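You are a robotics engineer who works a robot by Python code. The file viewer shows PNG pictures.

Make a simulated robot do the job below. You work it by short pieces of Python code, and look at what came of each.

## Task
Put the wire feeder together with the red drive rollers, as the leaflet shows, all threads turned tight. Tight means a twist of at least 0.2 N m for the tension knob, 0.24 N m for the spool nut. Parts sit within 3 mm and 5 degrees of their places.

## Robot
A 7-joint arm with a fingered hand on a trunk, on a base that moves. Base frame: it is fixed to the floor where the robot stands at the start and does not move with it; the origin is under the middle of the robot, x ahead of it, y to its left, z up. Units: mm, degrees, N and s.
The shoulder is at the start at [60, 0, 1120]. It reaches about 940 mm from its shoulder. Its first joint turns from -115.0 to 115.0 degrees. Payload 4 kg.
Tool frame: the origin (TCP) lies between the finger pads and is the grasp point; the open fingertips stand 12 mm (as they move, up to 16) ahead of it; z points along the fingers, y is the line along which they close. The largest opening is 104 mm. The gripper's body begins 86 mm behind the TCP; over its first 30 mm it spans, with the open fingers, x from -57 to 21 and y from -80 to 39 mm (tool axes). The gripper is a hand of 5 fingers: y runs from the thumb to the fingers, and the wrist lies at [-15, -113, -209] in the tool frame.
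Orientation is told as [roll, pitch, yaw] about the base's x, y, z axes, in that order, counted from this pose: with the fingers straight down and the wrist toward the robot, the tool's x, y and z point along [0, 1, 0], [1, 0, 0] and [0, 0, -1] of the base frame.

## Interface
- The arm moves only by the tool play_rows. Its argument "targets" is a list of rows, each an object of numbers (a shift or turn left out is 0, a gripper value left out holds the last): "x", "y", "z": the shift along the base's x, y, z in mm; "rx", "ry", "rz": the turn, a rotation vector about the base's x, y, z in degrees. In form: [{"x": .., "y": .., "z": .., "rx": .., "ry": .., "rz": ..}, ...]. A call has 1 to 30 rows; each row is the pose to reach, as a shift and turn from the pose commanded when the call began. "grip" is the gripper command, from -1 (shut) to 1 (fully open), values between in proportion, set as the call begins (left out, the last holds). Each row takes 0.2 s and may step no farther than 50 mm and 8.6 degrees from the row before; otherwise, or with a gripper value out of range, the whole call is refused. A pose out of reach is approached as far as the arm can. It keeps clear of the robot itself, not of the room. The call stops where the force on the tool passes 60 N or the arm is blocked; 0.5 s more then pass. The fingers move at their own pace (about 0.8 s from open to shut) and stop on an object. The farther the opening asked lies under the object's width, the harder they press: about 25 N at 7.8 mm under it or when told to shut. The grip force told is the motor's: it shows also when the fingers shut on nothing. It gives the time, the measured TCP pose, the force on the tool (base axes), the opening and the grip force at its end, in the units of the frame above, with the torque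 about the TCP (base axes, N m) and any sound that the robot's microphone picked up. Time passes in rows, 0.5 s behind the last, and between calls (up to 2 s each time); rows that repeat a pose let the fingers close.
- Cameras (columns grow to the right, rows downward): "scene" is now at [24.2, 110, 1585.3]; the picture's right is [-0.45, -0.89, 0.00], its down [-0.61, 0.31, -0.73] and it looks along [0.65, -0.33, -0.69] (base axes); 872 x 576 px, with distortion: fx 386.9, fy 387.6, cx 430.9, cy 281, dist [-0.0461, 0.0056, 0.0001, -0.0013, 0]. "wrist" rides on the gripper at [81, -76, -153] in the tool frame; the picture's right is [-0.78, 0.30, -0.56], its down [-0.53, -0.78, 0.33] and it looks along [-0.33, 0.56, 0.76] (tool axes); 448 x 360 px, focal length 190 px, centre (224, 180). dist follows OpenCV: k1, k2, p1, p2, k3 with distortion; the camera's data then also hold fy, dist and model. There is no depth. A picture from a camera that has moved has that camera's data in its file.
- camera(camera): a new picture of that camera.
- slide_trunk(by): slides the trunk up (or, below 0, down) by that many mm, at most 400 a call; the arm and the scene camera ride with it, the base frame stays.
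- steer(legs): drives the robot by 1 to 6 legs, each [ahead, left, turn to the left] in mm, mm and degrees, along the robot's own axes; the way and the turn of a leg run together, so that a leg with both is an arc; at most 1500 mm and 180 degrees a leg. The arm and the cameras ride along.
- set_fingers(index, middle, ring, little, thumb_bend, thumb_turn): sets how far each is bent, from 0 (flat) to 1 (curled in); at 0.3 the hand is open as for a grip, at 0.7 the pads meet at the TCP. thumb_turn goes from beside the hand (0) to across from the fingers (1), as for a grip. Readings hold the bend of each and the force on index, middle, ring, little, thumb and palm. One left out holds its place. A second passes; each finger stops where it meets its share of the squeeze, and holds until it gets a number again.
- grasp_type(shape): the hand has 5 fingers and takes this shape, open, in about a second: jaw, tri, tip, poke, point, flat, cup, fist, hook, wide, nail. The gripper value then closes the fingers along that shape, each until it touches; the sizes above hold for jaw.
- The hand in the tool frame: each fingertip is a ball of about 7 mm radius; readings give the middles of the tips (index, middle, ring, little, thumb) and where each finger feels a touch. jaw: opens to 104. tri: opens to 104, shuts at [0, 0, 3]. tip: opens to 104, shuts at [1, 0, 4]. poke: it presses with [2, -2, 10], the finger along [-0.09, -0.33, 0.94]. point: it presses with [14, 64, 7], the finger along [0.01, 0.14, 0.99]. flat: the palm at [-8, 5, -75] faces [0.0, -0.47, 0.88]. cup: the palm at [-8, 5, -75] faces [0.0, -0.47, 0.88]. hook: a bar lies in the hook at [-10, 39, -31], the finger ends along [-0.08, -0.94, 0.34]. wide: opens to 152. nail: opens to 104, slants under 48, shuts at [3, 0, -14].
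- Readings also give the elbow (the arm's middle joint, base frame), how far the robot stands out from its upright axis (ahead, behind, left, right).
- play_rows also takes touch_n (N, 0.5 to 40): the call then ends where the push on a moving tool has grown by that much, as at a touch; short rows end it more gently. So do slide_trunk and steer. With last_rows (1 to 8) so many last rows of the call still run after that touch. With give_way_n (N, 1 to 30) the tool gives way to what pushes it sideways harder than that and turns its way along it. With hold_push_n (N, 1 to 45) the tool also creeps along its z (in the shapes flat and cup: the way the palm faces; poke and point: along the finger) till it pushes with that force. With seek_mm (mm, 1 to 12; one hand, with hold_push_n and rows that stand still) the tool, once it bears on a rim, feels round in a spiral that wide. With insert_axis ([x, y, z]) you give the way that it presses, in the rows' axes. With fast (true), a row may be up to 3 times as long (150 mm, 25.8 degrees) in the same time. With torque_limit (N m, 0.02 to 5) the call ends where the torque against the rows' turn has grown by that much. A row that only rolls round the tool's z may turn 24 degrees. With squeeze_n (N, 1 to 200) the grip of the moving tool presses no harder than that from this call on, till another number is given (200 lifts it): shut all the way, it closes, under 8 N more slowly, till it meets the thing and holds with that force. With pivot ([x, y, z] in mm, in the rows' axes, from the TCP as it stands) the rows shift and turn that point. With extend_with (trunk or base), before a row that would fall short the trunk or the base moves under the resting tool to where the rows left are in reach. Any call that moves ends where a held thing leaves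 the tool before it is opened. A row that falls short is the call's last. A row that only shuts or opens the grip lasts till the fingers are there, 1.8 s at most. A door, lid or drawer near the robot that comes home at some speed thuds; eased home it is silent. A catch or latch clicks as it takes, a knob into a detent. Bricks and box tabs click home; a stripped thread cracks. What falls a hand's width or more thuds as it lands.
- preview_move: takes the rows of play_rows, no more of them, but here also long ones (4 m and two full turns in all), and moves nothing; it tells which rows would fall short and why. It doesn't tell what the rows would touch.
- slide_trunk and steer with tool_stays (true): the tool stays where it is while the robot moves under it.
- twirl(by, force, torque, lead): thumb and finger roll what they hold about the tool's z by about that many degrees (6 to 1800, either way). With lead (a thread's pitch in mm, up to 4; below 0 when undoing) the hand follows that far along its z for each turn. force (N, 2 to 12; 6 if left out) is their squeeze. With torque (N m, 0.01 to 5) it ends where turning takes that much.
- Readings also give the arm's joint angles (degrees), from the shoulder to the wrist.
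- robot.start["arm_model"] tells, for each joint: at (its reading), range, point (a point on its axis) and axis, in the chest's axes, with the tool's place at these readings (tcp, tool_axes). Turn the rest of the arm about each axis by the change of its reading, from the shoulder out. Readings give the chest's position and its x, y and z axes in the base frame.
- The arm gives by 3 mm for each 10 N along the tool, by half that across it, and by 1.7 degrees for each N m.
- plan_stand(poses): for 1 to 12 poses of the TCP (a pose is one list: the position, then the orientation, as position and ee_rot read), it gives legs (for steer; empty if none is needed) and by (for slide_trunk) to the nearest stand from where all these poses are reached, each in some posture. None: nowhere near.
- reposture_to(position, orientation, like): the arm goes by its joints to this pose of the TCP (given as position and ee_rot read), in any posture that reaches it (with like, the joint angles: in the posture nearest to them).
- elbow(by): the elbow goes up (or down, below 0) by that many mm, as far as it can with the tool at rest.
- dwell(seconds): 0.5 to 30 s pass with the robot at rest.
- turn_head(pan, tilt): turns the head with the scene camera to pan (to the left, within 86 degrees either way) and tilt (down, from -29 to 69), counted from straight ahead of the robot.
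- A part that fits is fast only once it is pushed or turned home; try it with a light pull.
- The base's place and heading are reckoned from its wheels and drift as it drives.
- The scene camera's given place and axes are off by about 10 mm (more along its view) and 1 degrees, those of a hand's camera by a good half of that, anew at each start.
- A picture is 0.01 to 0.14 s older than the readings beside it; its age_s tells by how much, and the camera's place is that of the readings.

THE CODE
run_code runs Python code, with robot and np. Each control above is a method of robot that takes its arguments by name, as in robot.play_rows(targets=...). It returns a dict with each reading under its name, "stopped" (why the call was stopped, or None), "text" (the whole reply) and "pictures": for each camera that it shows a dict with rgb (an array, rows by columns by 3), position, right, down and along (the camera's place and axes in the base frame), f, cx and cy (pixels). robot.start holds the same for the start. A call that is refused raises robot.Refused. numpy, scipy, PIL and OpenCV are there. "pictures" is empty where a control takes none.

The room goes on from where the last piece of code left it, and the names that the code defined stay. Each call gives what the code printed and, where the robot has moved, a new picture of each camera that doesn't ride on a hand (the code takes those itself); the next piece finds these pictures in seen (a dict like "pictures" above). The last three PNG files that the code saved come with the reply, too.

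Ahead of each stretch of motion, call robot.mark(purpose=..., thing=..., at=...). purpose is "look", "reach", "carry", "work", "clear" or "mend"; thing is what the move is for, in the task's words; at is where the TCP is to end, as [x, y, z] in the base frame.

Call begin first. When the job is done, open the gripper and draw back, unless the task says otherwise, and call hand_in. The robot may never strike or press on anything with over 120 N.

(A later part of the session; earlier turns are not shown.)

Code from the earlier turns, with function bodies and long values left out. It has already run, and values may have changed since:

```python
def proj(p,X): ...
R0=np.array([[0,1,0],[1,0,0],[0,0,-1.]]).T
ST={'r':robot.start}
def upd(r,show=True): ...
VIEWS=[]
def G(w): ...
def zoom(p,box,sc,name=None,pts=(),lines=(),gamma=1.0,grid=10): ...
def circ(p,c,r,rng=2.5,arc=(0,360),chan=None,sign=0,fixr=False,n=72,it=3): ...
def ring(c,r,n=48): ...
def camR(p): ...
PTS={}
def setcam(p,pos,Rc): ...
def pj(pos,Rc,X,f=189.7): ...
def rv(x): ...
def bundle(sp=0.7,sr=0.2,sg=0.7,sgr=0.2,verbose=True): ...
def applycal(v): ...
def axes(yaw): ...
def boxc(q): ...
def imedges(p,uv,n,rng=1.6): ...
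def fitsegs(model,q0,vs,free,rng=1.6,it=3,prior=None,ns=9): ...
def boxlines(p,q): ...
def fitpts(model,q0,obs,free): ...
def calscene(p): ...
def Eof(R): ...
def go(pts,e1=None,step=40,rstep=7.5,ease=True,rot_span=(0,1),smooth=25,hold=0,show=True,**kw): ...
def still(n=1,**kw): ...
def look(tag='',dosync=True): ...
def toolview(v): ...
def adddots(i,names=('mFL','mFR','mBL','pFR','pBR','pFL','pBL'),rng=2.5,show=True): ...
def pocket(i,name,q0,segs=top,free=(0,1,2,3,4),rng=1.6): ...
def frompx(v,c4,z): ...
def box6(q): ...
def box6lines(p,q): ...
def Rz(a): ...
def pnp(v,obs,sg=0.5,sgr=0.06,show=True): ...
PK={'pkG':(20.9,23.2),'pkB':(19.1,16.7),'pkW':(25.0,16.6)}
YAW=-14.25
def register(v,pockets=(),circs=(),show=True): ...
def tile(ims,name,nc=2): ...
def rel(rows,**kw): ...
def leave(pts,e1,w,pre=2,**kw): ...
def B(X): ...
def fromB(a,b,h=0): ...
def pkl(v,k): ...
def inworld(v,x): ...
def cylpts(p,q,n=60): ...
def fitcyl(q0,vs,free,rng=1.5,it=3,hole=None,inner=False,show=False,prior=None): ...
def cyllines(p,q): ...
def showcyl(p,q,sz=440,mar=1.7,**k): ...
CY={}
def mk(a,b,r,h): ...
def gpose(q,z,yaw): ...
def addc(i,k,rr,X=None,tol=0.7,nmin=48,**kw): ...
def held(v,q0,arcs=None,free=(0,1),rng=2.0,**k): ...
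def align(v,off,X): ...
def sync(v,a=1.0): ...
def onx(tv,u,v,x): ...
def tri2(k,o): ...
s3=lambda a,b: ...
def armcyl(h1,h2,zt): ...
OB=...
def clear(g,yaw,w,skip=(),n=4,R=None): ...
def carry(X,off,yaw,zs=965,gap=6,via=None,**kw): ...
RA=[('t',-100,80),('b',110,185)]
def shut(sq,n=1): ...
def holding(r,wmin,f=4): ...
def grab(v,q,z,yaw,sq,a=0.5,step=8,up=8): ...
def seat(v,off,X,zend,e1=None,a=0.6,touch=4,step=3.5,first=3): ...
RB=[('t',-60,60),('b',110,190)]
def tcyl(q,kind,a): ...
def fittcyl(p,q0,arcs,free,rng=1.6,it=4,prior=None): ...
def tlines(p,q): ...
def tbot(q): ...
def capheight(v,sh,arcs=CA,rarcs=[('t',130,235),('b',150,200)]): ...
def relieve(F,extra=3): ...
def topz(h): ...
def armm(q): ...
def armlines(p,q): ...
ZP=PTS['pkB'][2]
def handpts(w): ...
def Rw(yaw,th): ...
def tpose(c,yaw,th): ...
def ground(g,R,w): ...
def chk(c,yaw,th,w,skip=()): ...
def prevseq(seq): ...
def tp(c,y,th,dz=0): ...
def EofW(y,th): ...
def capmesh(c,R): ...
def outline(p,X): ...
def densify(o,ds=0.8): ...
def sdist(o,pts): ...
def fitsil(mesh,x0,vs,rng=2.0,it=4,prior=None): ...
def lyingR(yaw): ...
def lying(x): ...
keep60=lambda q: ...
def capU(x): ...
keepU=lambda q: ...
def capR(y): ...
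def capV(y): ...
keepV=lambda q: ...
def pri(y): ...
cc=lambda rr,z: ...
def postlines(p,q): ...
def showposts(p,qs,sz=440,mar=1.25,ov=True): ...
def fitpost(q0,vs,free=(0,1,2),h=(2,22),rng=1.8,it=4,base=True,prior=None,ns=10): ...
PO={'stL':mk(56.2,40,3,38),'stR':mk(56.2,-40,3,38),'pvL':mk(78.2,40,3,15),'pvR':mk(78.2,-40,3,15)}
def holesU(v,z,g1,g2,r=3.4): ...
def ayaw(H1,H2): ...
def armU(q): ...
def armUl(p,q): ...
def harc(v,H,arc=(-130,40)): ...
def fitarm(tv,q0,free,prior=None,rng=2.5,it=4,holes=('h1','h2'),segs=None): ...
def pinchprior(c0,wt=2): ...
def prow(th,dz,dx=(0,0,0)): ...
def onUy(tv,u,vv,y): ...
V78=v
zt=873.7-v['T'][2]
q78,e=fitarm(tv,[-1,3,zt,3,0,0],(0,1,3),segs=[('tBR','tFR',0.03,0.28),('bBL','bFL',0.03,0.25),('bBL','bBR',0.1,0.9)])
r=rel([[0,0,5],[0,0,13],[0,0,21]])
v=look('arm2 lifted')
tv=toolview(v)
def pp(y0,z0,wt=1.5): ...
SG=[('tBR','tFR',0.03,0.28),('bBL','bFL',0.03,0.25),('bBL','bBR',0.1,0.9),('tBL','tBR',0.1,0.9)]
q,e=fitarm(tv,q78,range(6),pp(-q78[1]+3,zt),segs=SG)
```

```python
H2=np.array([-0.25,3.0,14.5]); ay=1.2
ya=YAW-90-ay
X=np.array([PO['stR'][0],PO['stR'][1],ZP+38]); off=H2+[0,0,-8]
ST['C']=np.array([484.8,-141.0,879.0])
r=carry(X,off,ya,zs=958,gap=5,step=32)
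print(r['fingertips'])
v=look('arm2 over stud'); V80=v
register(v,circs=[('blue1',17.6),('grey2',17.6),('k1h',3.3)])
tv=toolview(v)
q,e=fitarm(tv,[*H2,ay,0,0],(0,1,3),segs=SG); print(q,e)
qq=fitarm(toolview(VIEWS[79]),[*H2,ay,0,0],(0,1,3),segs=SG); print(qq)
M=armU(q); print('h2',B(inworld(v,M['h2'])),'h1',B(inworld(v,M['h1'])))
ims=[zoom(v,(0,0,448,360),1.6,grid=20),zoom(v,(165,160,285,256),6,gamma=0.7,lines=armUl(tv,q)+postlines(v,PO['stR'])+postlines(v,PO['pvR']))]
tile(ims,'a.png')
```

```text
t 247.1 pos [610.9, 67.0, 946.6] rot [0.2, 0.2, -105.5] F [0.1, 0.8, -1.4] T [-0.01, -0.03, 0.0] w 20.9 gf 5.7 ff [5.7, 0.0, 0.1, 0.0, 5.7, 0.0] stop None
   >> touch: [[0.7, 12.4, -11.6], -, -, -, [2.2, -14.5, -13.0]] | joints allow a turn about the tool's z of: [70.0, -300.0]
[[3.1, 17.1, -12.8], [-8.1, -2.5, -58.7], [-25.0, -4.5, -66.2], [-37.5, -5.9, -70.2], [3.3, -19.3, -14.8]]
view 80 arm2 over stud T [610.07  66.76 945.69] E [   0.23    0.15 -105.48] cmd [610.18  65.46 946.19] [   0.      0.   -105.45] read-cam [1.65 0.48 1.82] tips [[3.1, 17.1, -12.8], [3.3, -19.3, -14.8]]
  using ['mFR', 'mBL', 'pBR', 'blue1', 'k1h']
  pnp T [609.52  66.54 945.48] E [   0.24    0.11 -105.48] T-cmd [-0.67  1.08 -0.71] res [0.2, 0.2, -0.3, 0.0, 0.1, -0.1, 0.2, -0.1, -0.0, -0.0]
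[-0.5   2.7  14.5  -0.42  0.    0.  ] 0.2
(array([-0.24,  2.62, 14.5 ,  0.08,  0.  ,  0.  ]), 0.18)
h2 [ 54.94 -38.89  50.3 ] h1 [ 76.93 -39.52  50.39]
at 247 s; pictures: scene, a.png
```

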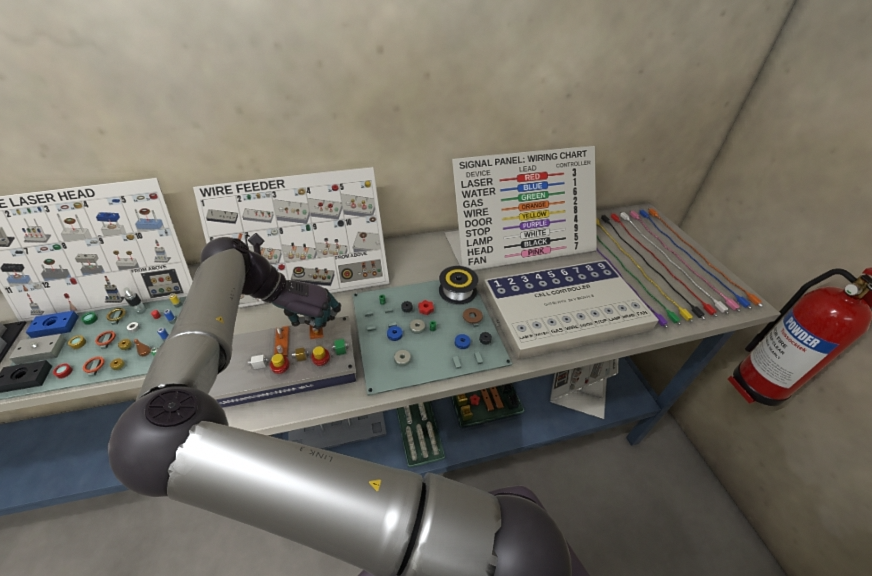

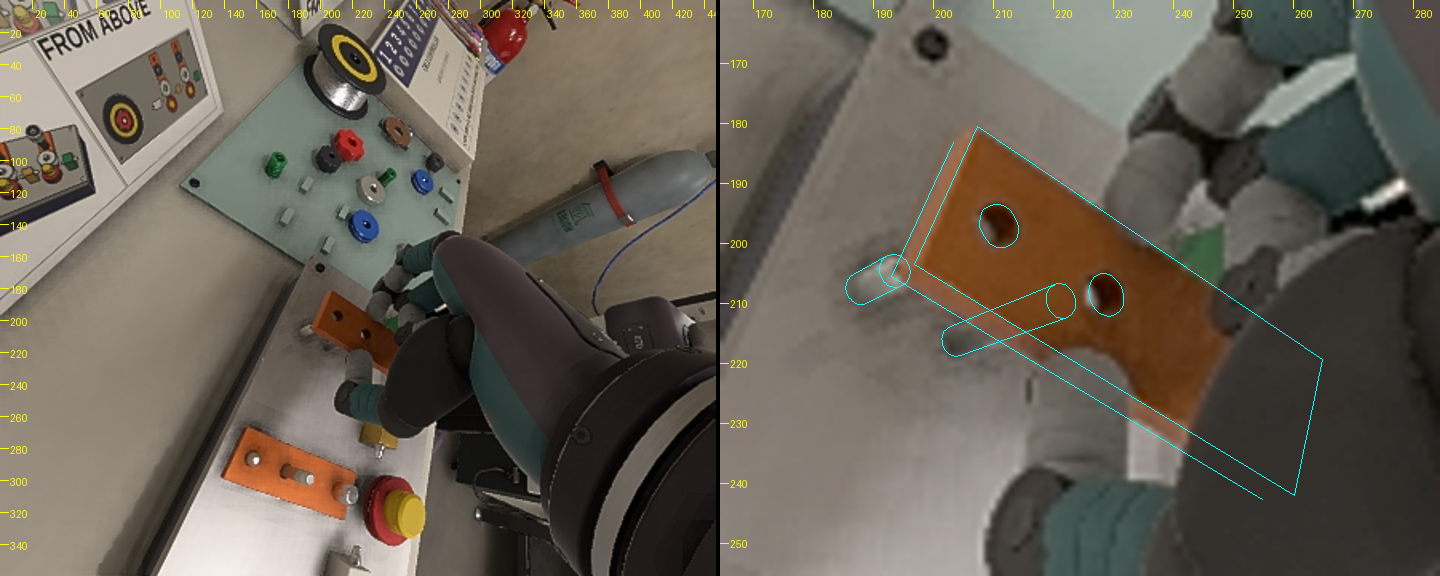

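```python
for w in (VIEWS[78],VIEWS[79],v):
    print(fitarm(toolview(w),[*H2,0.5,0,0],(0,1,3,4),segs=SG+[('tBR','tFR',0.5,0.6),('bBL','bFL',0.56,0.66)]))
# left arm in world
def armW(q): return armm(q)
hL=fromB(78.2,40)
qL,e=fitsegs(armm,[hL[0],hL[1],YAW,ZP+8,13,10,69,8],[(v,[('tBL','tFL'),('tBR','tFR'),('tBL','tBR'),('tFL','tFR',0.05,0.3)])],(0,1,2,3)); print(qL,B([qL[0],qL[1],qL[3]]),e)
for n,h in (('pvR',(1,10)),('stR',(1,9))):
    qq,e=fitpost(PO[n],[v],free=(0,1),h=h); print(n,B([qq[0],qq[1],ZP]),e)
zoom(v,(130,255,270,345),8,'a.png',gamma=0.8,lines=armlines(v,[hL[0],hL[1],YAW,ZP+8,13,10,69,8])+postlines(v,PO['stL'])+postlines(v,PO['pvL'])+postlines(v,mk(17.7,40,5,22)))
```

```text
(array([-0.14,  2.76, 14.5 ,  1.82,  1.07,  0.  ]), 0.19)
(array([-0.42,  2.83, 14.5 ,  0.54,  1.93,  0.  ]), 0.2)
(array([-0.61,  2.84, 14.5 ,  0.72,  2.51,  0.  ]), 0.21)
[653.26 137.88 -15.11 917.59  13.    10.    69.     8.  ] [77.12 40.61  7.9 ] 0.11802963641108047
pvR [ 77.77 -39.76   0.  ] 0.1
stR [ 55.85 -39.97   0.  ] 0.2
at 247 s; pictures: a.png
```

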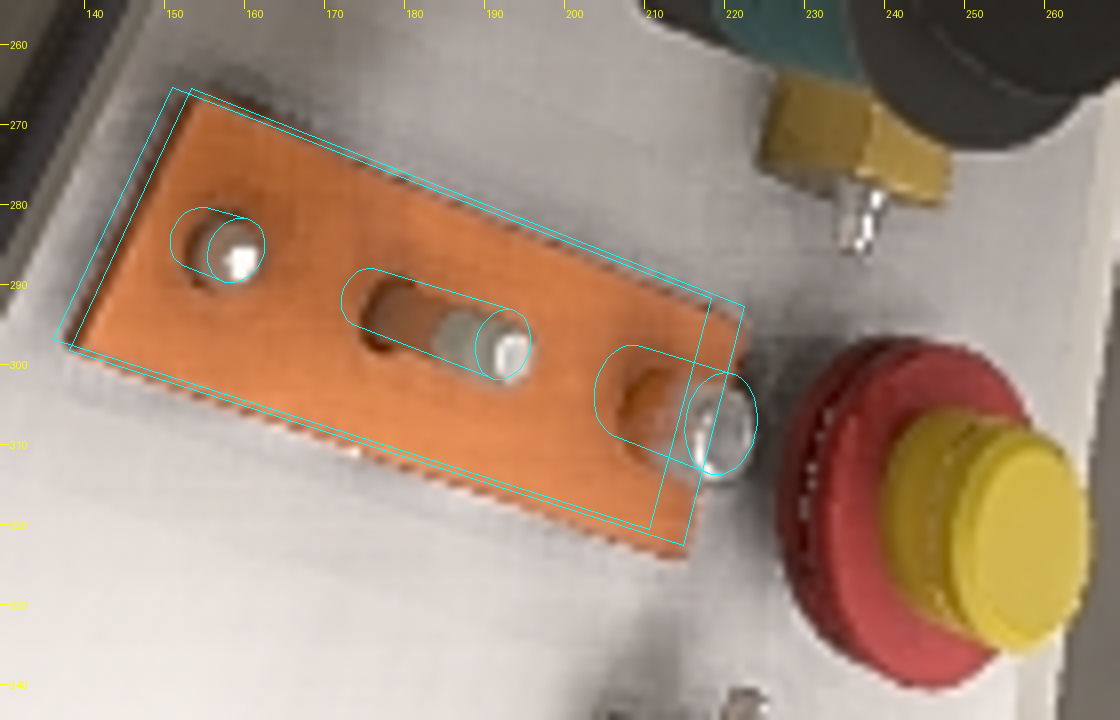

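```python
H2=np.array([-0.6,2.85,14.5]); ya=YAW-90-0.65
Rn=Rw(ya,2.0)     # pitched so that the arm's rear end comes level
print(Eof(Rn@R0))
X=fromB(55.9,-39.9,38)
t=X-Rn@(H2+[0,0.28,-8])
sync(v,0.7)
r=go([t+[0,0,2.5],[t[0],t[1],904.3]],Eof(Rn@R0),step=3.2,ease=False,smooth=0.7,touch_n=3,rot_span=(0,0.07))
v=look('arm2 down'); register(v,circs=[('blue1',17.6),('k1h',3.3)])
tv=toolview(v)
q,e=fitarm(tv,[*H2,0.6,2,0],(0,1,3,4),segs=SG,holes=()); print(q,e)
ims=[zoom(v,(165,160,285,256),6,gamma=0.7),zoom(v,(165,160,285,256),6,gamma=0.7,lines=armUl(tv,q)+postlines(v,PO['stR'])+postlines(v,PO['pvR']))]
tile(ims,'a.png')
```

```text
[  -2.     0.  -104.9]
t 250.2 pos [609.6, 66.2, 903.2] rot [-2.0, 0.1, -105.0] F [0.6, -1.3, -1.3] T [-0.03, 0.01, 0.02] w 20.9 gf 6.1 ff [5.8, 0.0, 0.0, 0.1, 5.7, 0.1] stop None
   >> touch: [[0.6, 11.8, -10.8], -, -, -, [2.9, -13.6, -12.5]] | joints allow a turn about the tool's z of: [70.0, -290.0]
view 81 arm2 down T [609.93  66.41 903.2 ] E [  -2.01    0.03 -105.01] cmd [609.48  65.35 904.3 ] [  -2.     0.  -104.9] read-cam [-0.67 -0.42  0.  ] tips [[3.1, 17.1, -12.8], [3.3, -19.3, -14.8]]
  using ['mBL', 'pBR', 'blue1']
  pnp T [609.54  66.06 903.87] E [  -2.05   -0.06 -105.02] T-cmd [ 0.06  0.71 -0.43] res [-0.0, 0.1, 0.2, -0.2, 0.2, -0.1]
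[-2.41  4.91 14.5   2.07  9.49  0.  ] 0.17
at 250 s; pictures: scene, a.png
```

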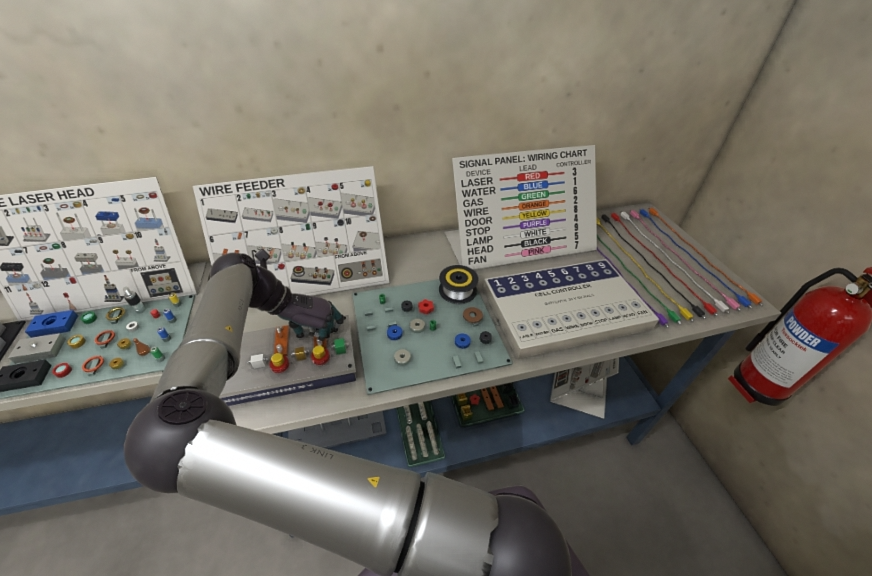

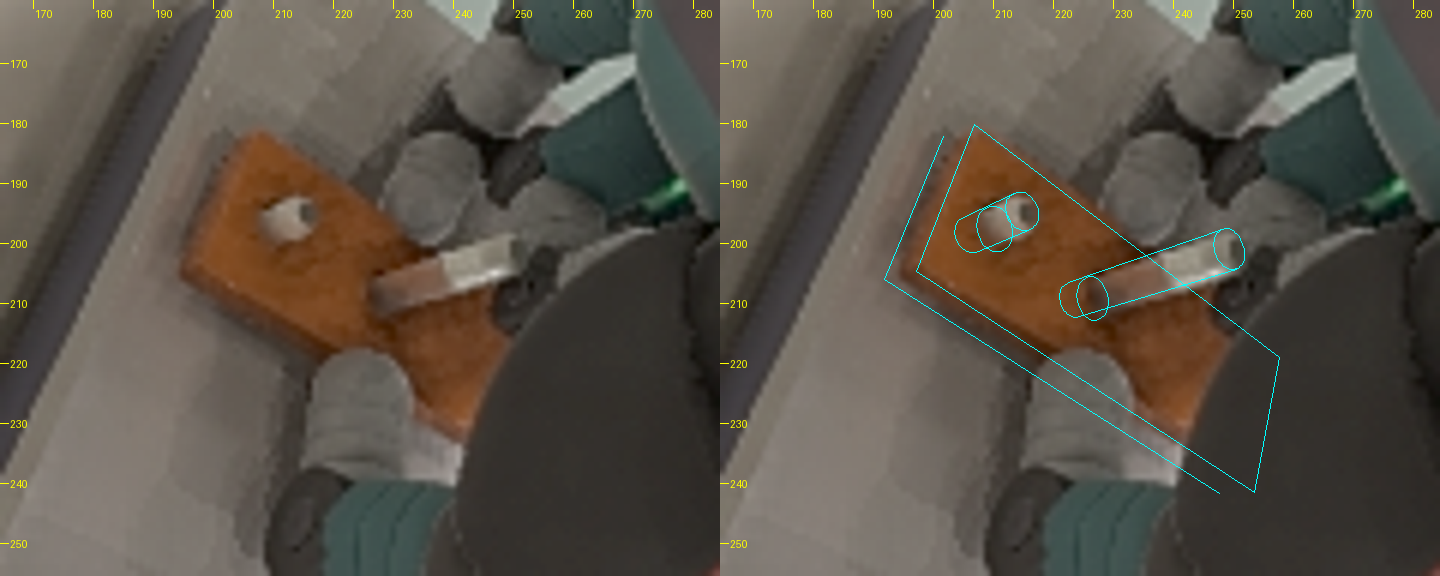

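```python
OB['armR']=armcyl(fromB(78.2,-40),fromB(56.2,-40),ZP+8)
print(CY['grey1'],CY['grey2'],RA,RB)
for i in (78,79):
    w=VIEWS[i]
    if i==79: register(w,circs=[('blue1',17.6),('grey2',17.6),('k1h',3.3),('k2h',3.3)])
    f=circ(w,PTS['grey1']+[-1,3,0],5.5,rng=2.5); print(f['c'],f['r'],f['n'])
g=f['c'].copy(); PTS['grey1']=g; OB['grey1']=[(g[0],g[1],17.8,877.5)]
print({k:np.round(OB[k],1).tolist() for k in ('gW','gB','gG')})
for nm in ('grey1','grey2'):
    for y in range(-135,-10,15):
        print(nm,y,clear(gpose(PTS[nm],878.3,y),y,48,skip=(nm,),n=3))
for lat in (40,-40):
    for dy in (-20,-10,0,10,20):
        print(lat,dy,clear(fromB(17.7,lat,20.8),YAW-90+dy,44,skip=('plate',),n=4))
```

```text
[498.04 -80.91  17.64 877.52 865.6    5.66] [ 561.32 -146.83   17.42  878.21  865.22    5.72] [('t', -100, 80), ('b', 110, 185)] [('t', -60, 60), ('b', 110, 190)]
[495.7  -76.92 877.32] 5.845000081995334 65
  using ['blue1', 'grey2', 'k1h', 'k2h']
  pnp T [ 484.68 -140.97  877.91] E [   0.02    0.13 -122.91] T-cmd [ 1.28 -1.97 -3.29] res [-0.2, 0.4, -0.1, -0.2, 0.4, -0.1, -0.4, -0.2]
[495.76 -76.82 877.32] 5.806248169610686 72
{'gW': [[587.9, 193.4, 10.5, 931.2], [589.1, 198.2, 10.5, 931.2], [590.4, 203.0, 10.5, 931.2], [584.9, 181.7, 4.0, 926.7], [593.3, 214.7, 4.0, 926.7]], 'gB': [[568.2, 115.8, 10.5, 931.2], [568.7, 117.8, 10.5, 931.2], [569.2, 119.7, 10.5, 931.2], [565.3, 104.2, 4.0, 926.7], [572.1, 131.3, 4.0, 926.7]], 'gG': [[548.0, 36.3, 13.0, 931.2], [548.8, 39.2, 13.0, 931.2], [549.5, 42.2, 13.0, 931.2], [545.1, 24.7, 4.0, 926.7], [552.5, 53.8, 4.0, 926.7]]}
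grey1 -135 [(33.3, 'blue1', 'thumb'), (52.7, 'gG', 'wrist'), (54.1, 'plate', 'thumb')]
grey1 -120 [(42.5, 'blue1', 'thumb'), (49.9, 'plate', 'thumb'), (53.3, 'gG', 'wrist')]
grey1 -105 [(48.4, 'plate', 'thumb'), (50.8, 'blue1', 'thumb'), (55.0, 'grey2', 'index')]
grey1 -90 [(44.8, 'grey2', 'index'), (47.2, 'blue1', 'index'), (49.5, 'plate', 'thumb')]
grey1 -75 [(36.0, 'grey2', 'index'), (38.2, 'blue1', 'index'), (46.3, 'spr2', 'index')]
grey1 -60 [(28.9, 'blue1', 'index'), (30.6, 'grey2', 'index'), (46.9, 'spr2', 'index')]
grey1 -45 [(20.1, 'blue1', 'index'), (30.0, 'grey2', 'index'), (52.8, 'spr2', 'index')]
grey1 -30 [(13.7, 'blue1', 'index'), (34.1, 'grey2', 'index'), (48.3, 'ribs', 'index')]
grey1 -15 [(11.1, 'blue1', 'index'), (41.8, 'grey2', 'index'), (46.9, 'ribs', 'index')]
grey2 -135 [(-8.5, 'spr2', 'index'), (8.9, 'ribs', 'thumb'), (10.1, 'blue1', 'thumb')]
grey2 -120 [(-8.5, 'spr2', 'index'), (2.1, 'blue1', 'thumb'), (8.1, 'ribs', 'thumb')]
grey2 -105 [(-3.4, 'spr2', 'index'), (-3.1, 'blue1', 'thumb'), (12.6, 'ribs', 'thumb')]
grey2 -90 [(-4.0, 'blue1', 'thumb'), (5.3, 'spr2', 'index'), (8.7, 'nut', 'index')]
grey2 -75 [(-0.7, 'nut', 'index'), (-0.1, 'blue1', 'thumb'), (11.5, 'spr2', 'middle')]
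grey2 -60 [(-6.3, 'nut', 'index'), (7.2, 'blue1', 'thumb'), (13.5, 'spr2', 'middle')]
grey2 -45 [(-7.7, 'nut', 'index'), (13.6, 'spr2', 'ring'), (16.0, 'blue1', 'thumb')]
grey2 -30 [(-3.5, 'nut', 'index'), (8.1, 'k1', 'index'), (14.1, 'spr2', 'ring')]
grey2 -15 [(2.3, 'k1', 'index'), (5.0, 'nut', 'index'), (16.0, 'spr2', 'ring')]
40 -20 [(-7.0, 'gB', 'index'), (8.6, 'capL', 'middle'), (8.9, 'armL', 'thumb'), (10.4, 'gW', 'thumb')]
40 -10 [(-3.9, 'gB', 'index'), (4.9, 'gW', 'thumb'), (8.8, 'capL', 'ring'), (10.1, 'armL', 'thumb')]
40 0 [(-0.4, 'gW', 'thumb'), (1.0, 'gB', 'index'), (8.8, 'capL', 'ring'), (10.4, 'armL', 'thumb')]
40 10 [(-5.1, 'gW', 'thumb'), (6.3, 'gB', 'index'), (9.3, 'capL', 'ring'), (10.0, 'armL', 'thumb')]
40 20 [(-7.3, 'gW', 'thumb'), (9.2, 'armL', 'thumb'), (10.8, 'capL', 'ring'), (11.6, 'rollL', 'thumb')]
-40 -20 [(-7.3, 'gG', 'index'), (8.6, 'capR', 'middle'), (8.9, 'armR', 'thumb'), (10.4, 'gB', 'thumb')]
-40 -10 [(-6.3, 'gG', 'index'), (4.9, 'gB', 'thumb'), (8.8, 'capR', 'ring'), (10.1, 'armR', 'thumb')]
-40 0 [(-1.5, 'gG', 'index'), (-0.4, 'gB', 'thumb'), (8.8, 'capR', 'ring'), (10.4, 'armR', 'thumb')]
-40 10 [(-5.1, 'gB', 'thumb'), (3.8, 'gG', 'index'), (9.3, 'capR', 'ring'), (10.0, 'armR', 'thumb')]
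-40 20 [(-7.3, 'gB', 'thumb'), (9.2, 'armR', 'thumb'), (9.3, 'gG', 'index'), (10.7, 'capR', 'ring')]
at 250 s; pictures: none, as the robot has not moved
```

```python
c=ST['C']; yg=YAW-90
g=gpose(PTS['grey1'],878.3,yg)
robot.mark(purpose='reach',thing='first grey pressure roller',at=[float(a) for a in g])
r=leave([[c[0],c[1],962],[g[0]+25,g[1]+30,962],[g[0],g[1],912]],[0,0,yg],35,pre=2,rot_span=(0.2,0.8))
r=upd(robot.grasp_type(shape='tip'))
v=look('hover grey1'); V82=v
register(v,circs=[('blue1',17.6),('grey2',17.6),('k1h',3.3),('k2h',3.3)])
f=circ(v,PTS['grey1'],17.6,rng=2.5); print(f['c'],f['r'],f['n'])
f=circ(v,PTS['grey1'],5.7,rng=2.5); print(f['c'],f['r'],f['n'])
zoom(v,(0,0,448,360),2.2,'a.png',grid=20,lines=[proj(v,ring(PTS['grey1'],17.7))])
print(PK)
for y in range(-20,100,10): print(y,clear(gpose(PTS['grey2'],878.3,y),y,46,skip=('grey2','grey1'),n=3))
```

```text
t 253.7 pos [494.7, -76.7, 914.2] rot [-0.4, 0.1, -104.4] F [0.1, -0.4, 1.2] T [-0.01, -0.02, 0.0] w 36.0 gf 0.0 ff [0.0, 0.0, 0.0, 0.1, 0.1, 0.0] stop None
   >> joints allow a turn about the tool's z of: [120.0, -310.0]
t 254.6 pos [494.5, -76.8, 914.6] rot [-0.5, 0.2, -104.3] F [-0.5, 0.5, -1.0] T [0.0, 0.03, -0.01] w 90.7 gf 0.0 ff [0.0, 0.0, 0.0, 0.1, 0.0, 0.0] stop None
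view 82 hover grey1 T [494.51 -76.1  913.48] E [  -0.44    0.12 -104.27] cmd [496.07 -76.79 912.  ] [   0.      0.   -104.25] read-cam [-0.02 -1.39  2.24] tips [[0.3, 57.6, 2.0], [0.5, -57.5, 2.1]]
  using ['mFL', 'blue1', 'grey2', 'k1h', 'k2h']
  pnp T [493.32 -77.19 913.38] E [  -0.42   -0.03 -104.24] T-cmd [-2.75 -0.4   1.38] res [0.0, -0.1, 0.2, -0.1, 0.1, 0.0, 0.1, -0.1, -0.0, -0.1]
[496.53 -77.36 877.32] 18.158097065855237 42
[496.29 -77.41 877.32] 5.085800137431871 70
{'pkG': (20.9, 23.2), 'pkB': (19.1, 16.7), 'pkW': (25.0, 16.6)}
-20 [(2.2, 'nut', 'index'), (4.0, 'k1', 'index'), (15.2, 'spr2', 'ring')]
-10 [(1.9, 'k1', 'index'), (8.5, 'nut', 'index'), (17.1, 'spr2', 'ring')]
0 [(2.2, 'k1', 'index'), (14.8, 'nut', 'index'), (16.4, 'spr2', 'thumb')]
10 [(4.9, 'k1', 'index'), (11.3, 'spr2', 'thumb'), (19.7, 'nut', 'ring')]
20 [(5.7, 'spr2', 'thumb'), (9.8, 'k1', 'index'), (19.2, 'nut', 'ring')]
30 [(-0.3, 'spr2', 'thumb'), (15.3, 'ribs', 'index'), (15.7, 'k1', 'index')]
40 [(-6.5, 'spr2', 'thumb'), (11.8, 'ribs', 'index'), (13.2, 'blue1', 'index')]
50 [(-10.0, 'spr2', 'thumb'), (7.7, 'blue1', 'index'), (10.1, 'ribs', 'index')]
60 [(-10.0, 'spr2', 'thumb'), (3.0, 'blue1', 'index'), (10.7, 'ribs', 'index')]
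70 [(-9.3, 'spr2', 'thumb'), (-0.4, 'blue1', 'index'), (13.4, 'ribs', 'index')]
80 [(-3.1, 'spr2', 'thumb'), (-1.9, 'blue1', 'index'), (15.8, 'nut', 'thumb')]
90 [(-1.5, 'blue1', 'index'), (3.0, 'spr2', 'thumb'), (9.3, 'nut', 'thumb')]
at 257 s; pictures: scene, a.png
```

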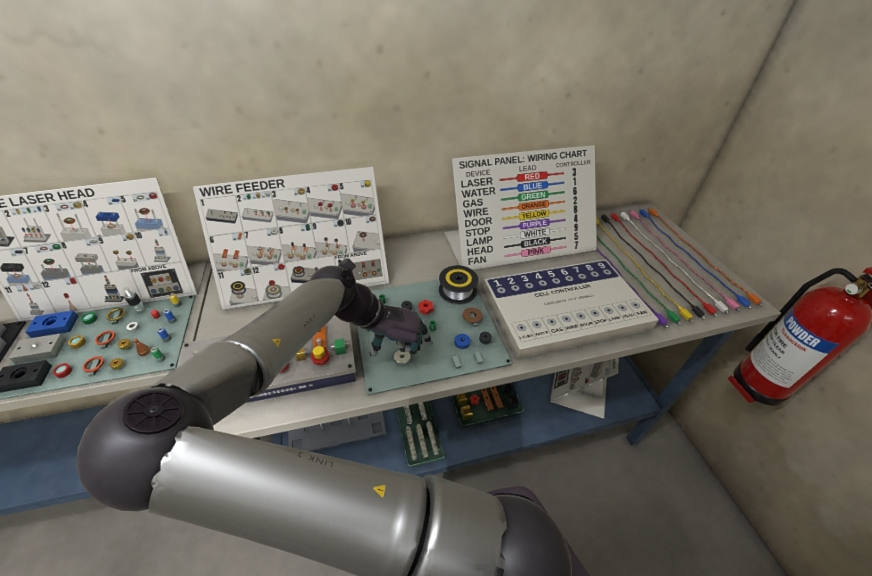

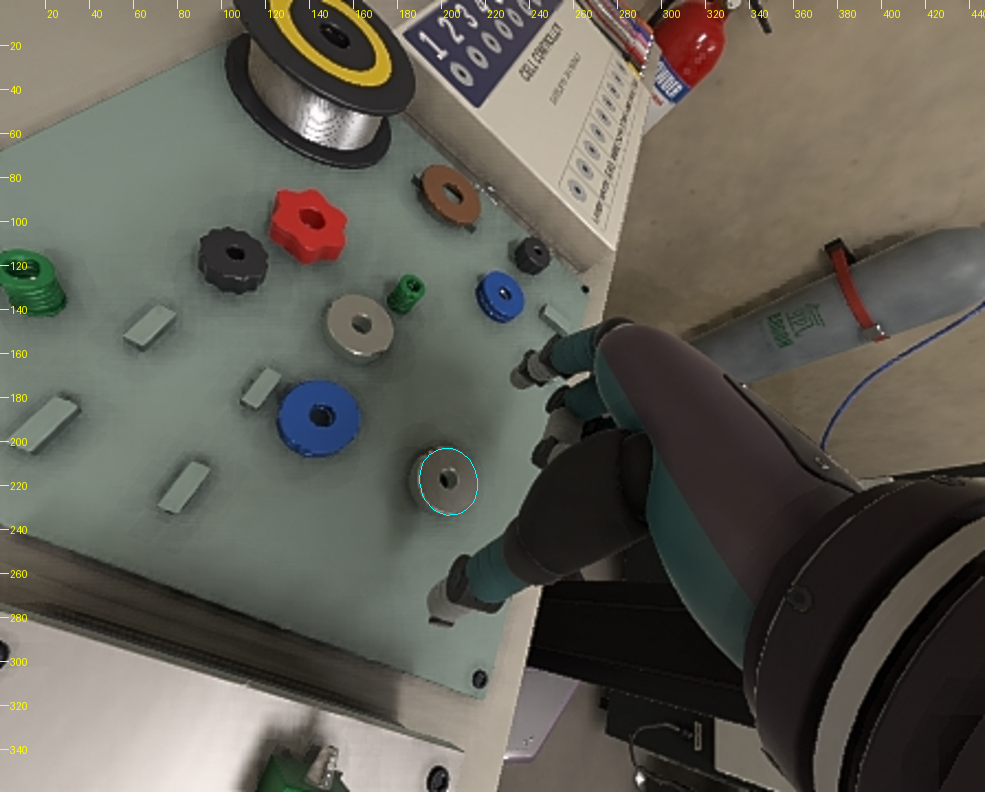

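```python
qg,e=fitcyl([496,-77.2,17.65,877.5,865.8],[(v,RA)],(0,1)); print(qg,e)
sync(v,0.6); g=gpose(qg,878.3,yg)
r=go([g+[0,0,14],g],[0,0,yg],step=7,grip=G(50))
r=shut(14)
print(holding(r,28))
v=look('grey1 held'); register(v,circs=[('blue1',17.6),('grey2',17.6),('k1h',3.3),('k2h',3.3)])
zt=877.5-v['T'][2]
qh=held(v,[-2,0,17.65,zt,zt-12],RA)
tv=toolview(v); f=circ(tv,[qh[0],qh[1],zt],5.6,rng=2); print(f['c'],f['r'],f['n'])
showcyl(tv,qh,sz=700).save('a.png')
```

```text
[496.35 -77.68  17.65 877.5  865.8 ] 0.2
t 260.5 pos [497.1, -76.9, 878.5] rot [0.2, -0.1, -104.3] F [0.7, 0.3, 0.0] T [-0.05, -0.01, -0.01] w 49.0 gf 0.1 ff [0.1, 0.0, 0.0, 0.0, 0.1, 0.0] stop None
   >> joints allow a turn about the tool's z of: [120.0, -310.0]
t 262.1 pos [497.1, -76.8, 878.3] rot [0.2, -0.1, -104.3] F [0.8, 0.1, 0.3] T [-0.01, 0.03, 0.03] w 31.8 gf 6.5 ff [6.0, 0.1, 0.0, 0.1, 5.8, 0.1] stop None
   >> mean force: [0.25, 0.21, -0.12] | touch: [[-1.7, 17.9, 3.9], -, -, -, [-1.8, -18.2, 3.3]] | joints allow a turn about the tool's z of: [120.0, -310.0]
t 263.1 pos [497.1, -76.8, 878.2] rot [0.2, -0.1, -104.3] F [0.2, -0.2, -0.3] T [-0.01, 0.03, -0.03] w 32.3 gf 6.1 ff [5.8, 0.1, 0.0, 0.0, 5.8, 0.1] stop None
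   >> mean force: [0.03, 0.25, 0.18] | touch: [[-1.6, 17.4, 3.4], -, -, -, [-0.6, -18.1, 3.7]] | joints allow a turn about the tool's z of: [120.0, -310.0]
t 264.0 pos [497.1, -76.8, 878.2] rot [0.2, -0.1, -104.3] F [0.8, 0.1, -0.1] T [-0.04, 0.02, -0.04] w 32.3 gf 6.5 ff [5.8, 0.0, 0.0, 0.0, 5.8, 0.0] stop None
   >> mean force: [-0.02, -0.05, 0.02] | touch: [[-1.0, 17.7, 3.6], -, -, -, [-1.8, -17.9, 3.3]] | joints allow a turn about the tool's z of: [120.0, -310.0]
True
view 83 grey1 held T [497.46 -76.89 877.34] E [   0.17   -0.17 -104.25] cmd [496.66 -77.66 878.3 ] [   0.      0.   -104.25] read-cam [-0.73  0.18  1.72] tips [[-0.5, 22.1, 4.4], [0.6, -23.7, 3.0]]
  using ['mFL', 'blue1', 'grey2', 'k1h', 'k2h']
  pnp T [497.42 -77.76 877.16] E [   0.14   -0.24 -104.2 ] T-cmd [ 0.75 -0.1  -1.14] res [0.1, -0.1, 0.1, -0.2, 0.1, 0.1, -0.2, -0.0, 0.2, 0.2]
  in hand [ -0.26  -2.62  17.65   0.34 -11.66] 0.13
[-0.57 -2.5   0.34] 5.243077517680123 67
at 264 s; pictures: scene, a.png
```

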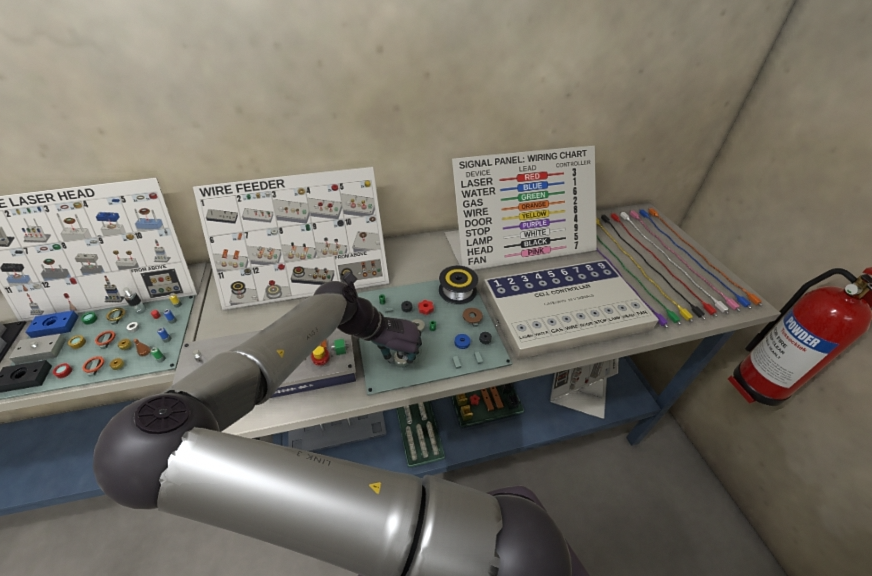

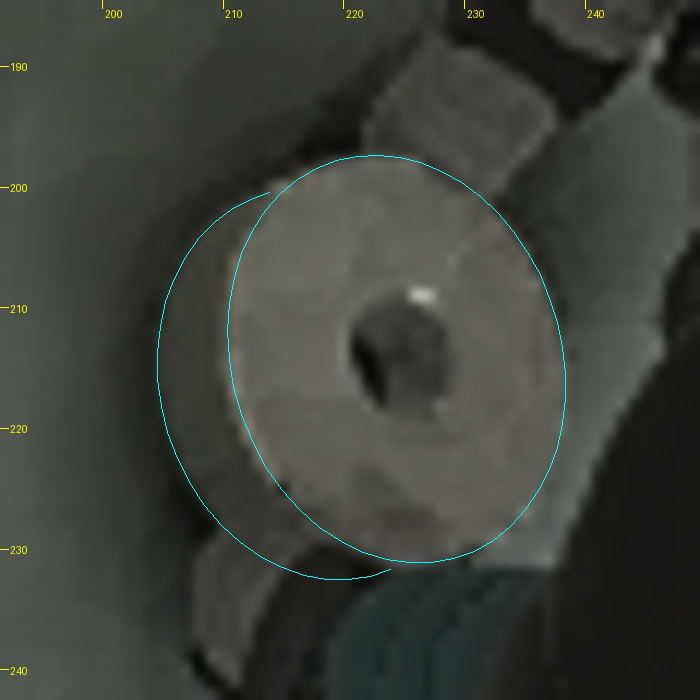

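```python
def pinoff(h1,h2,ids,z0):
    d=h2-h1; d[2]=0; d/=np.linalg.norm(d); n=np.array([-d[1],d[0],0]); p=h1+60.3*d
    for s in ids:
        q,e=fitpost([p[0],p[1],5,z0+14,z0],[VIEWS[i] for i in s],h=(1.5,11)); x=np.array([q[0],q[1],h1[2]])-h1
        print(s,round(x@d,2),round(x@n,2),round(q[2],2),e)
pinoff(PTS['a1h1'].copy(),PTS['a1h2'].copy(),[(38,),(27,),(54,),(14,),(9,),(38,27,54,14,9)],881.8)
pinoff(PTS['a2h1'].copy(),PTS['a2h2'].copy(),[(74,),(55,),(38,),(34,),(18,),(23,),(74,55,38,34,18,23)],873.7)
q,e=fitpost([*fromB(17.7,41)[:2],5,ZP+22,ZP+8],[V80],h=(1.5,11)); print(B([q[0],q[1],ZP]),q[2],e)
```

```text
(38,) 59.56 -0.09 4.88 0.11
(27,) 59.02 0.2 4.95 0.11
(54,) 57.47 1.37 4.03 0.15
(14,) 60.79 0.74 3.77 0.2
numpy/_core/fromnumeric.py:3860: RuntimeWarning: Mean of empty slice.
  return _methods._mean(a, axis=axis, dtype=dtype,
numpy/_core/_methods.py:144: RuntimeWarning: invalid value encountered in scalar divide
  ret = ret.dtype.type(ret / rcount)
(9,) 60.3 -0.0 5.0 nan
(38, 27, 54, 14, 9) 59.73 0.86 4.21 0.21
(74,) 59.65 -0.85 5.04 0.2
(55,) 59.74 -0.87 4.99 0.11
(38,) 59.7 0.26 5.13 0.11
(34,) 58.58 0.34 4.07 0.18
(18,) 59.67 -0.35 4.85 0.2
(23,) 60.64 0.85 4.73 0.03
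(74, 55, 38, 34, 18, 23) 58.86 0.27 4.28 0.27
[18.51 41.74  0.  ] 4.860619447716733 0.19
at 264 s; pictures: none, as the robot has not moved
```

```python
OB.pop('grey1')
X=fromB(18.5,41.4,22); off=np.array([qh[0],qh[1],qh[4]])
robot.mark(purpose='carry',thing='first grey pressure roller',at=[float(a) for a in X-Rz(yg)@off+[0,0,-12]])
r=carry(X,off,yg,zs=975,gap=5,step=36)
v=look('grey1 over pin'); V84=v
register(v,circs=[('blue1',17.6),('grey2',17.6),('k1h',3.3)])
qh2=held(v,qh,RA)
tv=toolview(v); f=circ(tv,[qh[0],qh[1],zt],5.6,rng=2); print(f['c'],f['r'],f['n'])
print('roller',B(inworld(v,[qh2[0],qh2[1],qh2[4]])))
hR=fromB(78.2,-40)
qL2,e=fitsegs(armm,[hL[0],hL[1],YAW-1,ZP+8,13,10,69,8],[(v,[('tBL','tFL',0.05,0.55),('tBR','tFR',0.05,0.55),('tBL','tBR')])],(0,1,2)); print(qL2,B([qL2[0],qL2[1],qL2[3]]),e, 'pin',B(np.array([qL2[0],qL2[1],ZP])-59.6*axes(qL2[2])[0]))
qR2,e=fitsegs(armm,[hR[0],hR[1],YAW,ZP+8,13,10,69,8],[(v,[('tBL','tFL',0.05,0.55),('tBR','tFR',0.05,0.55),('tBL','tBR')])],(0,1,2)); print(qR2,B([qR2[0],qR2[1],qR2[3]]),e, 'pin',B(np.array([qR2[0],qR2[1],ZP])-59.6*axes(qR2[2])[0]))
zoom(v,(130,110,290,270),6,'a.png',gamma=0.8,lines=armlines(v,qL2)+armlines(v,qR2)+cyllines(tv,qh2)+postlines(v,PO['stL'])+postlines(v,PO['stR']))
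```

```text
t 267.5 pos [601.8, 152.7, 948.3] rot [0.2, -0.1, -104.3] F [0.0, -0.4, -1.5] T [-0.04, 0.02, -0.04] w 29.0 gf 13.4 ff [12.3, 0.1, 0.0, 0.0, 12.3, 0.1] stop None
   >> touch: [[-0.7, 16.6, 3.5], -, -, -, [-0.4, -18.0, 3.7]] | joints allow a turn about the tool's z of: [40.0, -300.0]
view 84 grey1 over pin T [602.08 153.03 946.86] E [   0.16   -0.18 -104.28] cmd [599.12 152.18 948.35] [   0.      0.   -104.25] read-cam [-0.56 -0.66  2.89] tips [[-0.1, 21.4, 4.3], [-0.4, -23.7, 2.6]]
  using ['mBL', 'pBR', 'blue1']
  pnp T [601.51 152.85 946.64] E [   0.1    -0.29 -104.29] T-cmd [ 2.4   0.67 -1.71] res [-0.1, -0.0, 0.3, -0.1, 0.3, 0.0]
  in hand [ -1.    -3.12  17.65   0.34 -11.66] 0.26
[ 0.05 -3.6   0.34] 5.992875021503993 65
roller [20.18 43.32 25.28]
[654.28 137.5  -15.72 917.69  13.    10.    69.     8.  ] [78.2 40.5  8. ] 0.19791280093107133 pin [18.62 42.03  0.  ]
[633.88  60.2  -14.95 917.69  13.    10.    69.     8.  ] [ 77.46 -39.45   8.  ] 0.12024318632830412 pin [ 17.86 -38.72   0.  ]
at 267 s; pictures: scene, a.png
```

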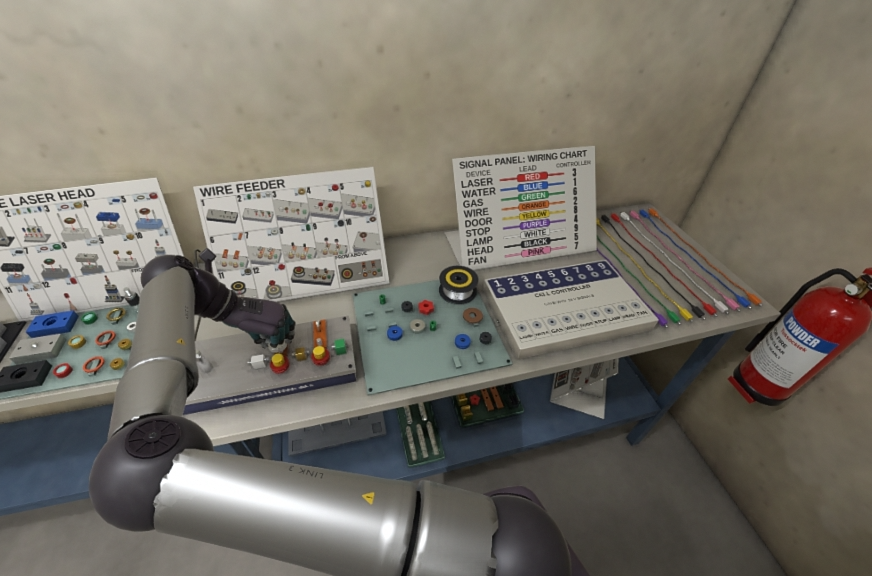

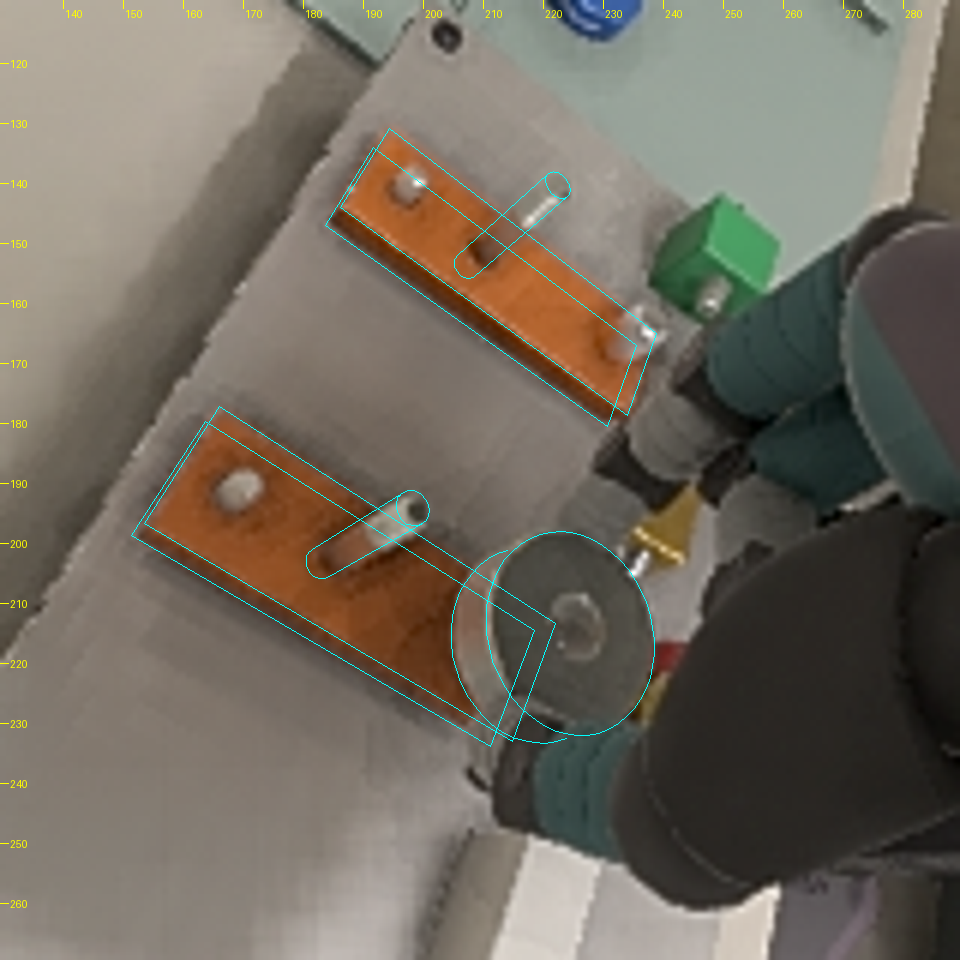

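```python
off=np.array([-0.7,-3.2,-11.7]); X=fromB(18.6,41.8,22)
r=seat(v,off,X,929.3,a=0.7,touch=3,step=3.0,first=2.5)
v=look('grey1 down'); register(v,circs=[('blue1',17.6),('k1h',3.3)])
qh3=held(v,qh2,RA); print('roller',B(inworld(v,[qh3[0],qh3[1],qh3[4]])))
zoom(v,(160,150,290,270),7,'a.png',gamma=0.8)
```

```text
t 269.3 pos [598.0, 153.3, 930.3] rot [0.0, 0.3, -104.4] F [0.4, -0.3, -0.6] T [0.0, -0.01, 0.0] w 29.0 gf 13.8 ff [12.7, 0.0, 0.0, 0.1, 12.4, 0.0] stop None
   >> touch: [[-1.2, 17.5, 3.9], -, -, -, [-1.6, -18.2, 3.1]] | joints allow a turn about the tool's z of: [60.0, -300.0]
view 85 grey1 down T [598.44 153.23 929.9 ] E [   0.08    0.21 -104.32] cmd [599.76 152.03 929.3 ] [   0.      0.   -104.28] read-cam [-0.88  0.13  0.79] tips [[-0.1, 21.4, 4.3], [-0.4, -23.7, 2.6]]
  using ['mBL', 'pBR', 'blue1', 'k1h']
  pnp T [598.76 152.93 929.87] E [   0.13    0.13 -104.27] T-cmd [-1.    0.9   0.57] res [-0.2, -0.0, 0.1, -0.1, 0.2, -0.1, 0.1, 0.4]
  in hand [ -0.04  -3.56  17.65   0.34 -11.66] 0.22
roller [17.06 41.85  8.51]
at 269 s; pictures: scene, a.png
```

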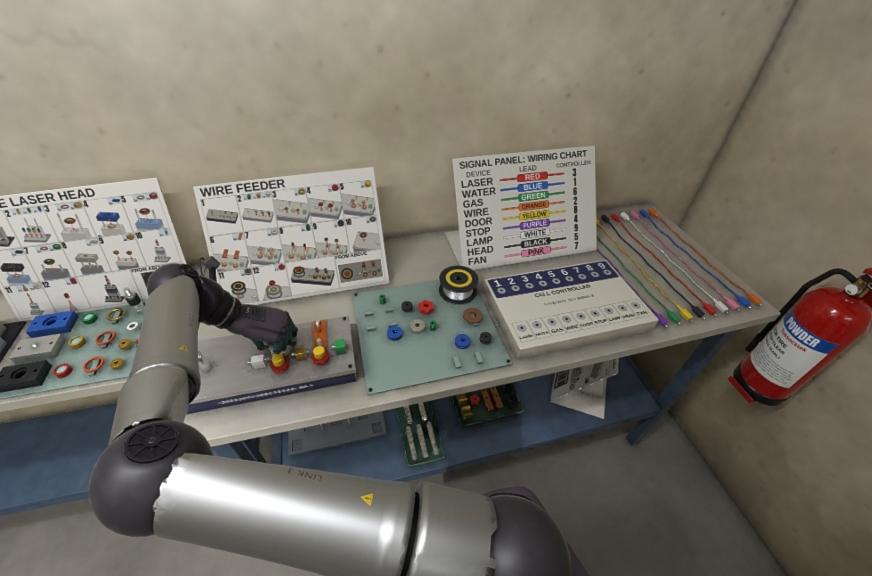

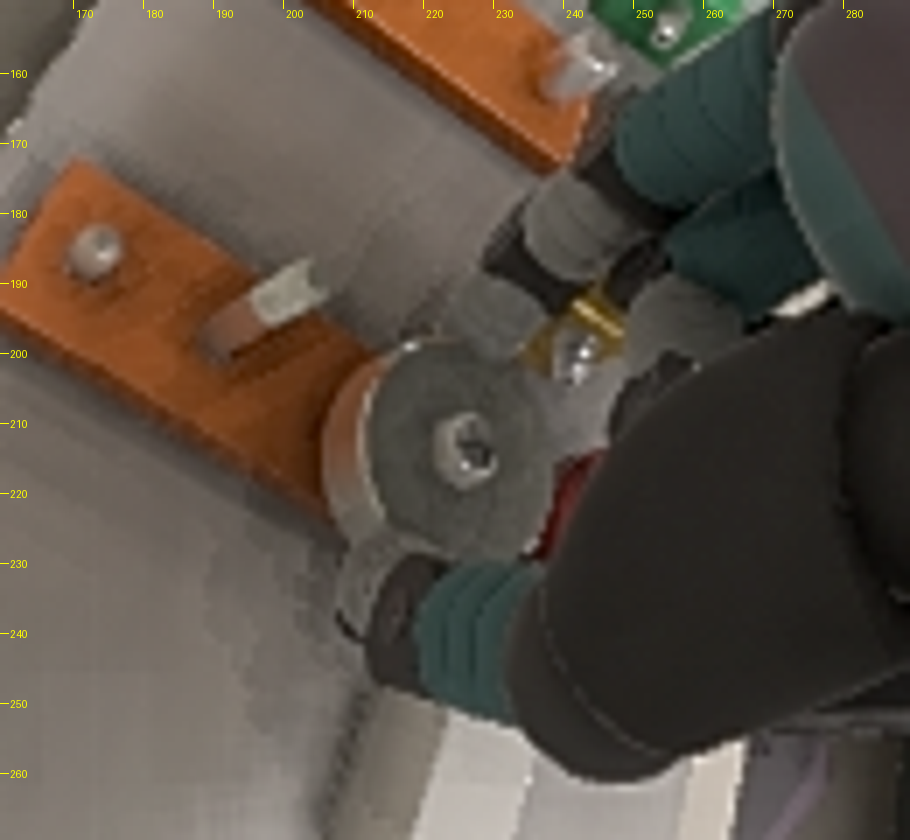

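```python
gl=fromB(18.2,41.8); OB['greyL']=[(gl[0],gl[1],17.8,ZP+20)]
c=ST['C']; yg2=14
g=gpose(PTS['grey2'],878.3,yg2); print(clear(g,yg2,47,skip=('grey2',)))
robot.mark(purpose='reach',thing='second grey pressure roller',at=[float(a) for a in g])
r=leave([[c[0],c[1],982],[g[0]+8,g[1]+50,978],[g[0],g[1],935],[g[0],g[1],903]],[0,0,yg2],46,pre=2,rot_span=(0.1,0.85))
v=look('hover grey2'); V86=v
register(v,circs=[('blue1',17.6),('k1h',3.3),('k2h',3.3)])
qg,e=fitcyl([*PTS['grey2'][:2],17.65,877.5,865.8],[(v,RA)],(0,1)); print(qg,e,PTS['grey2'])
zoom(v,(0,0,448,360),2.2,'a.png',grid=20,lines=cyllines(v,qg))
```

```text
[(6.5, 'k1', 'index'), (9.3, 'spr2', 'thumb'), (19.5, 'nut', 'ring'), (23.2, 'ribs', 'index')]
Traceback (most recent call last):
  File "code123", line 5, in <module>
    r=leave([[c[0],c[1],982],[g[0]+8,g[1]+50,978],[g[0],g[1],935],[g[0],g[1],903]],[0,0,yg2],46,pre=2,rot_span=(0.1,0.85))
  File "code20", line 13, in leave
    r=upd(robot.play_rows(targets=rows,grip=G(w)))
          ~~~~~~~~~~~~~~~^^^^^^^^^^^^^^^^^^^^^^^^
Refused: the rows must be a list of 1 to 30 entries
at 269 s; pictures: none, as the robot has not moved
```

```python
r=leave([[c[0],c[1],982],[g[0]+8,g[1]+50,978],[g[0],g[1],935],[g[0],g[1],903]],[0,0,yg2],46,pre=2,rot_span=(0.09,0.9),rstep=8.4)
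v=look('hover grey2'); V86=v
register(v,circs=[('blue1',17.6),('k1h',3.3),('k2h',3.3)])
qg,e=fitcyl([*PTS['grey2'][:2],17.65,877.5,865.8],[(v,RA)],(0,1)); print(qg,e,PTS['grey2'])
zoom(v,(0,0,448,360),2.2,'a.png',grid=20,lines=cyllines(v,qg))
```

```text
t 276.4 pos [560.9, -146.2, 904.1] rot [0.3, 0.4, 14.2] F [0.0, 0.5, -0.5] T [0.03, -0.04, 0.01] w 46.8 gf 0.1 ff [0.0, 0.1, 0.0, 0.0, 0.0, 0.1] stop None
   >> joints allow a turn about the tool's z of: [40.0, -170.0]
view 86 hover grey2 T [ 561.27 -145.6   904.08] E [ 0.34  0.42 14.12] cmd [ 561.41 -146.34  903.  ] [ 0.  0. 14.] read-cam [-0.74 -1.2   0.04] tips [[0.3, 30.4, 4.1], [0.4, -31.8, 3.5]]
  using ['pBR', 'blue1']
  pnp T [ 560.94 -145.58  903.54] E [ 0.36  0.48 14.05] T-cmd [-0.46  0.76  0.54] res [-0.1, 0.1, -0.0, 0.1]
[ 561.48 -146.96   17.65  877.5   865.8 ] 0.21 [ 561.58 -146.61  877.34]
at 276 s; pictures: scene, a.png
```

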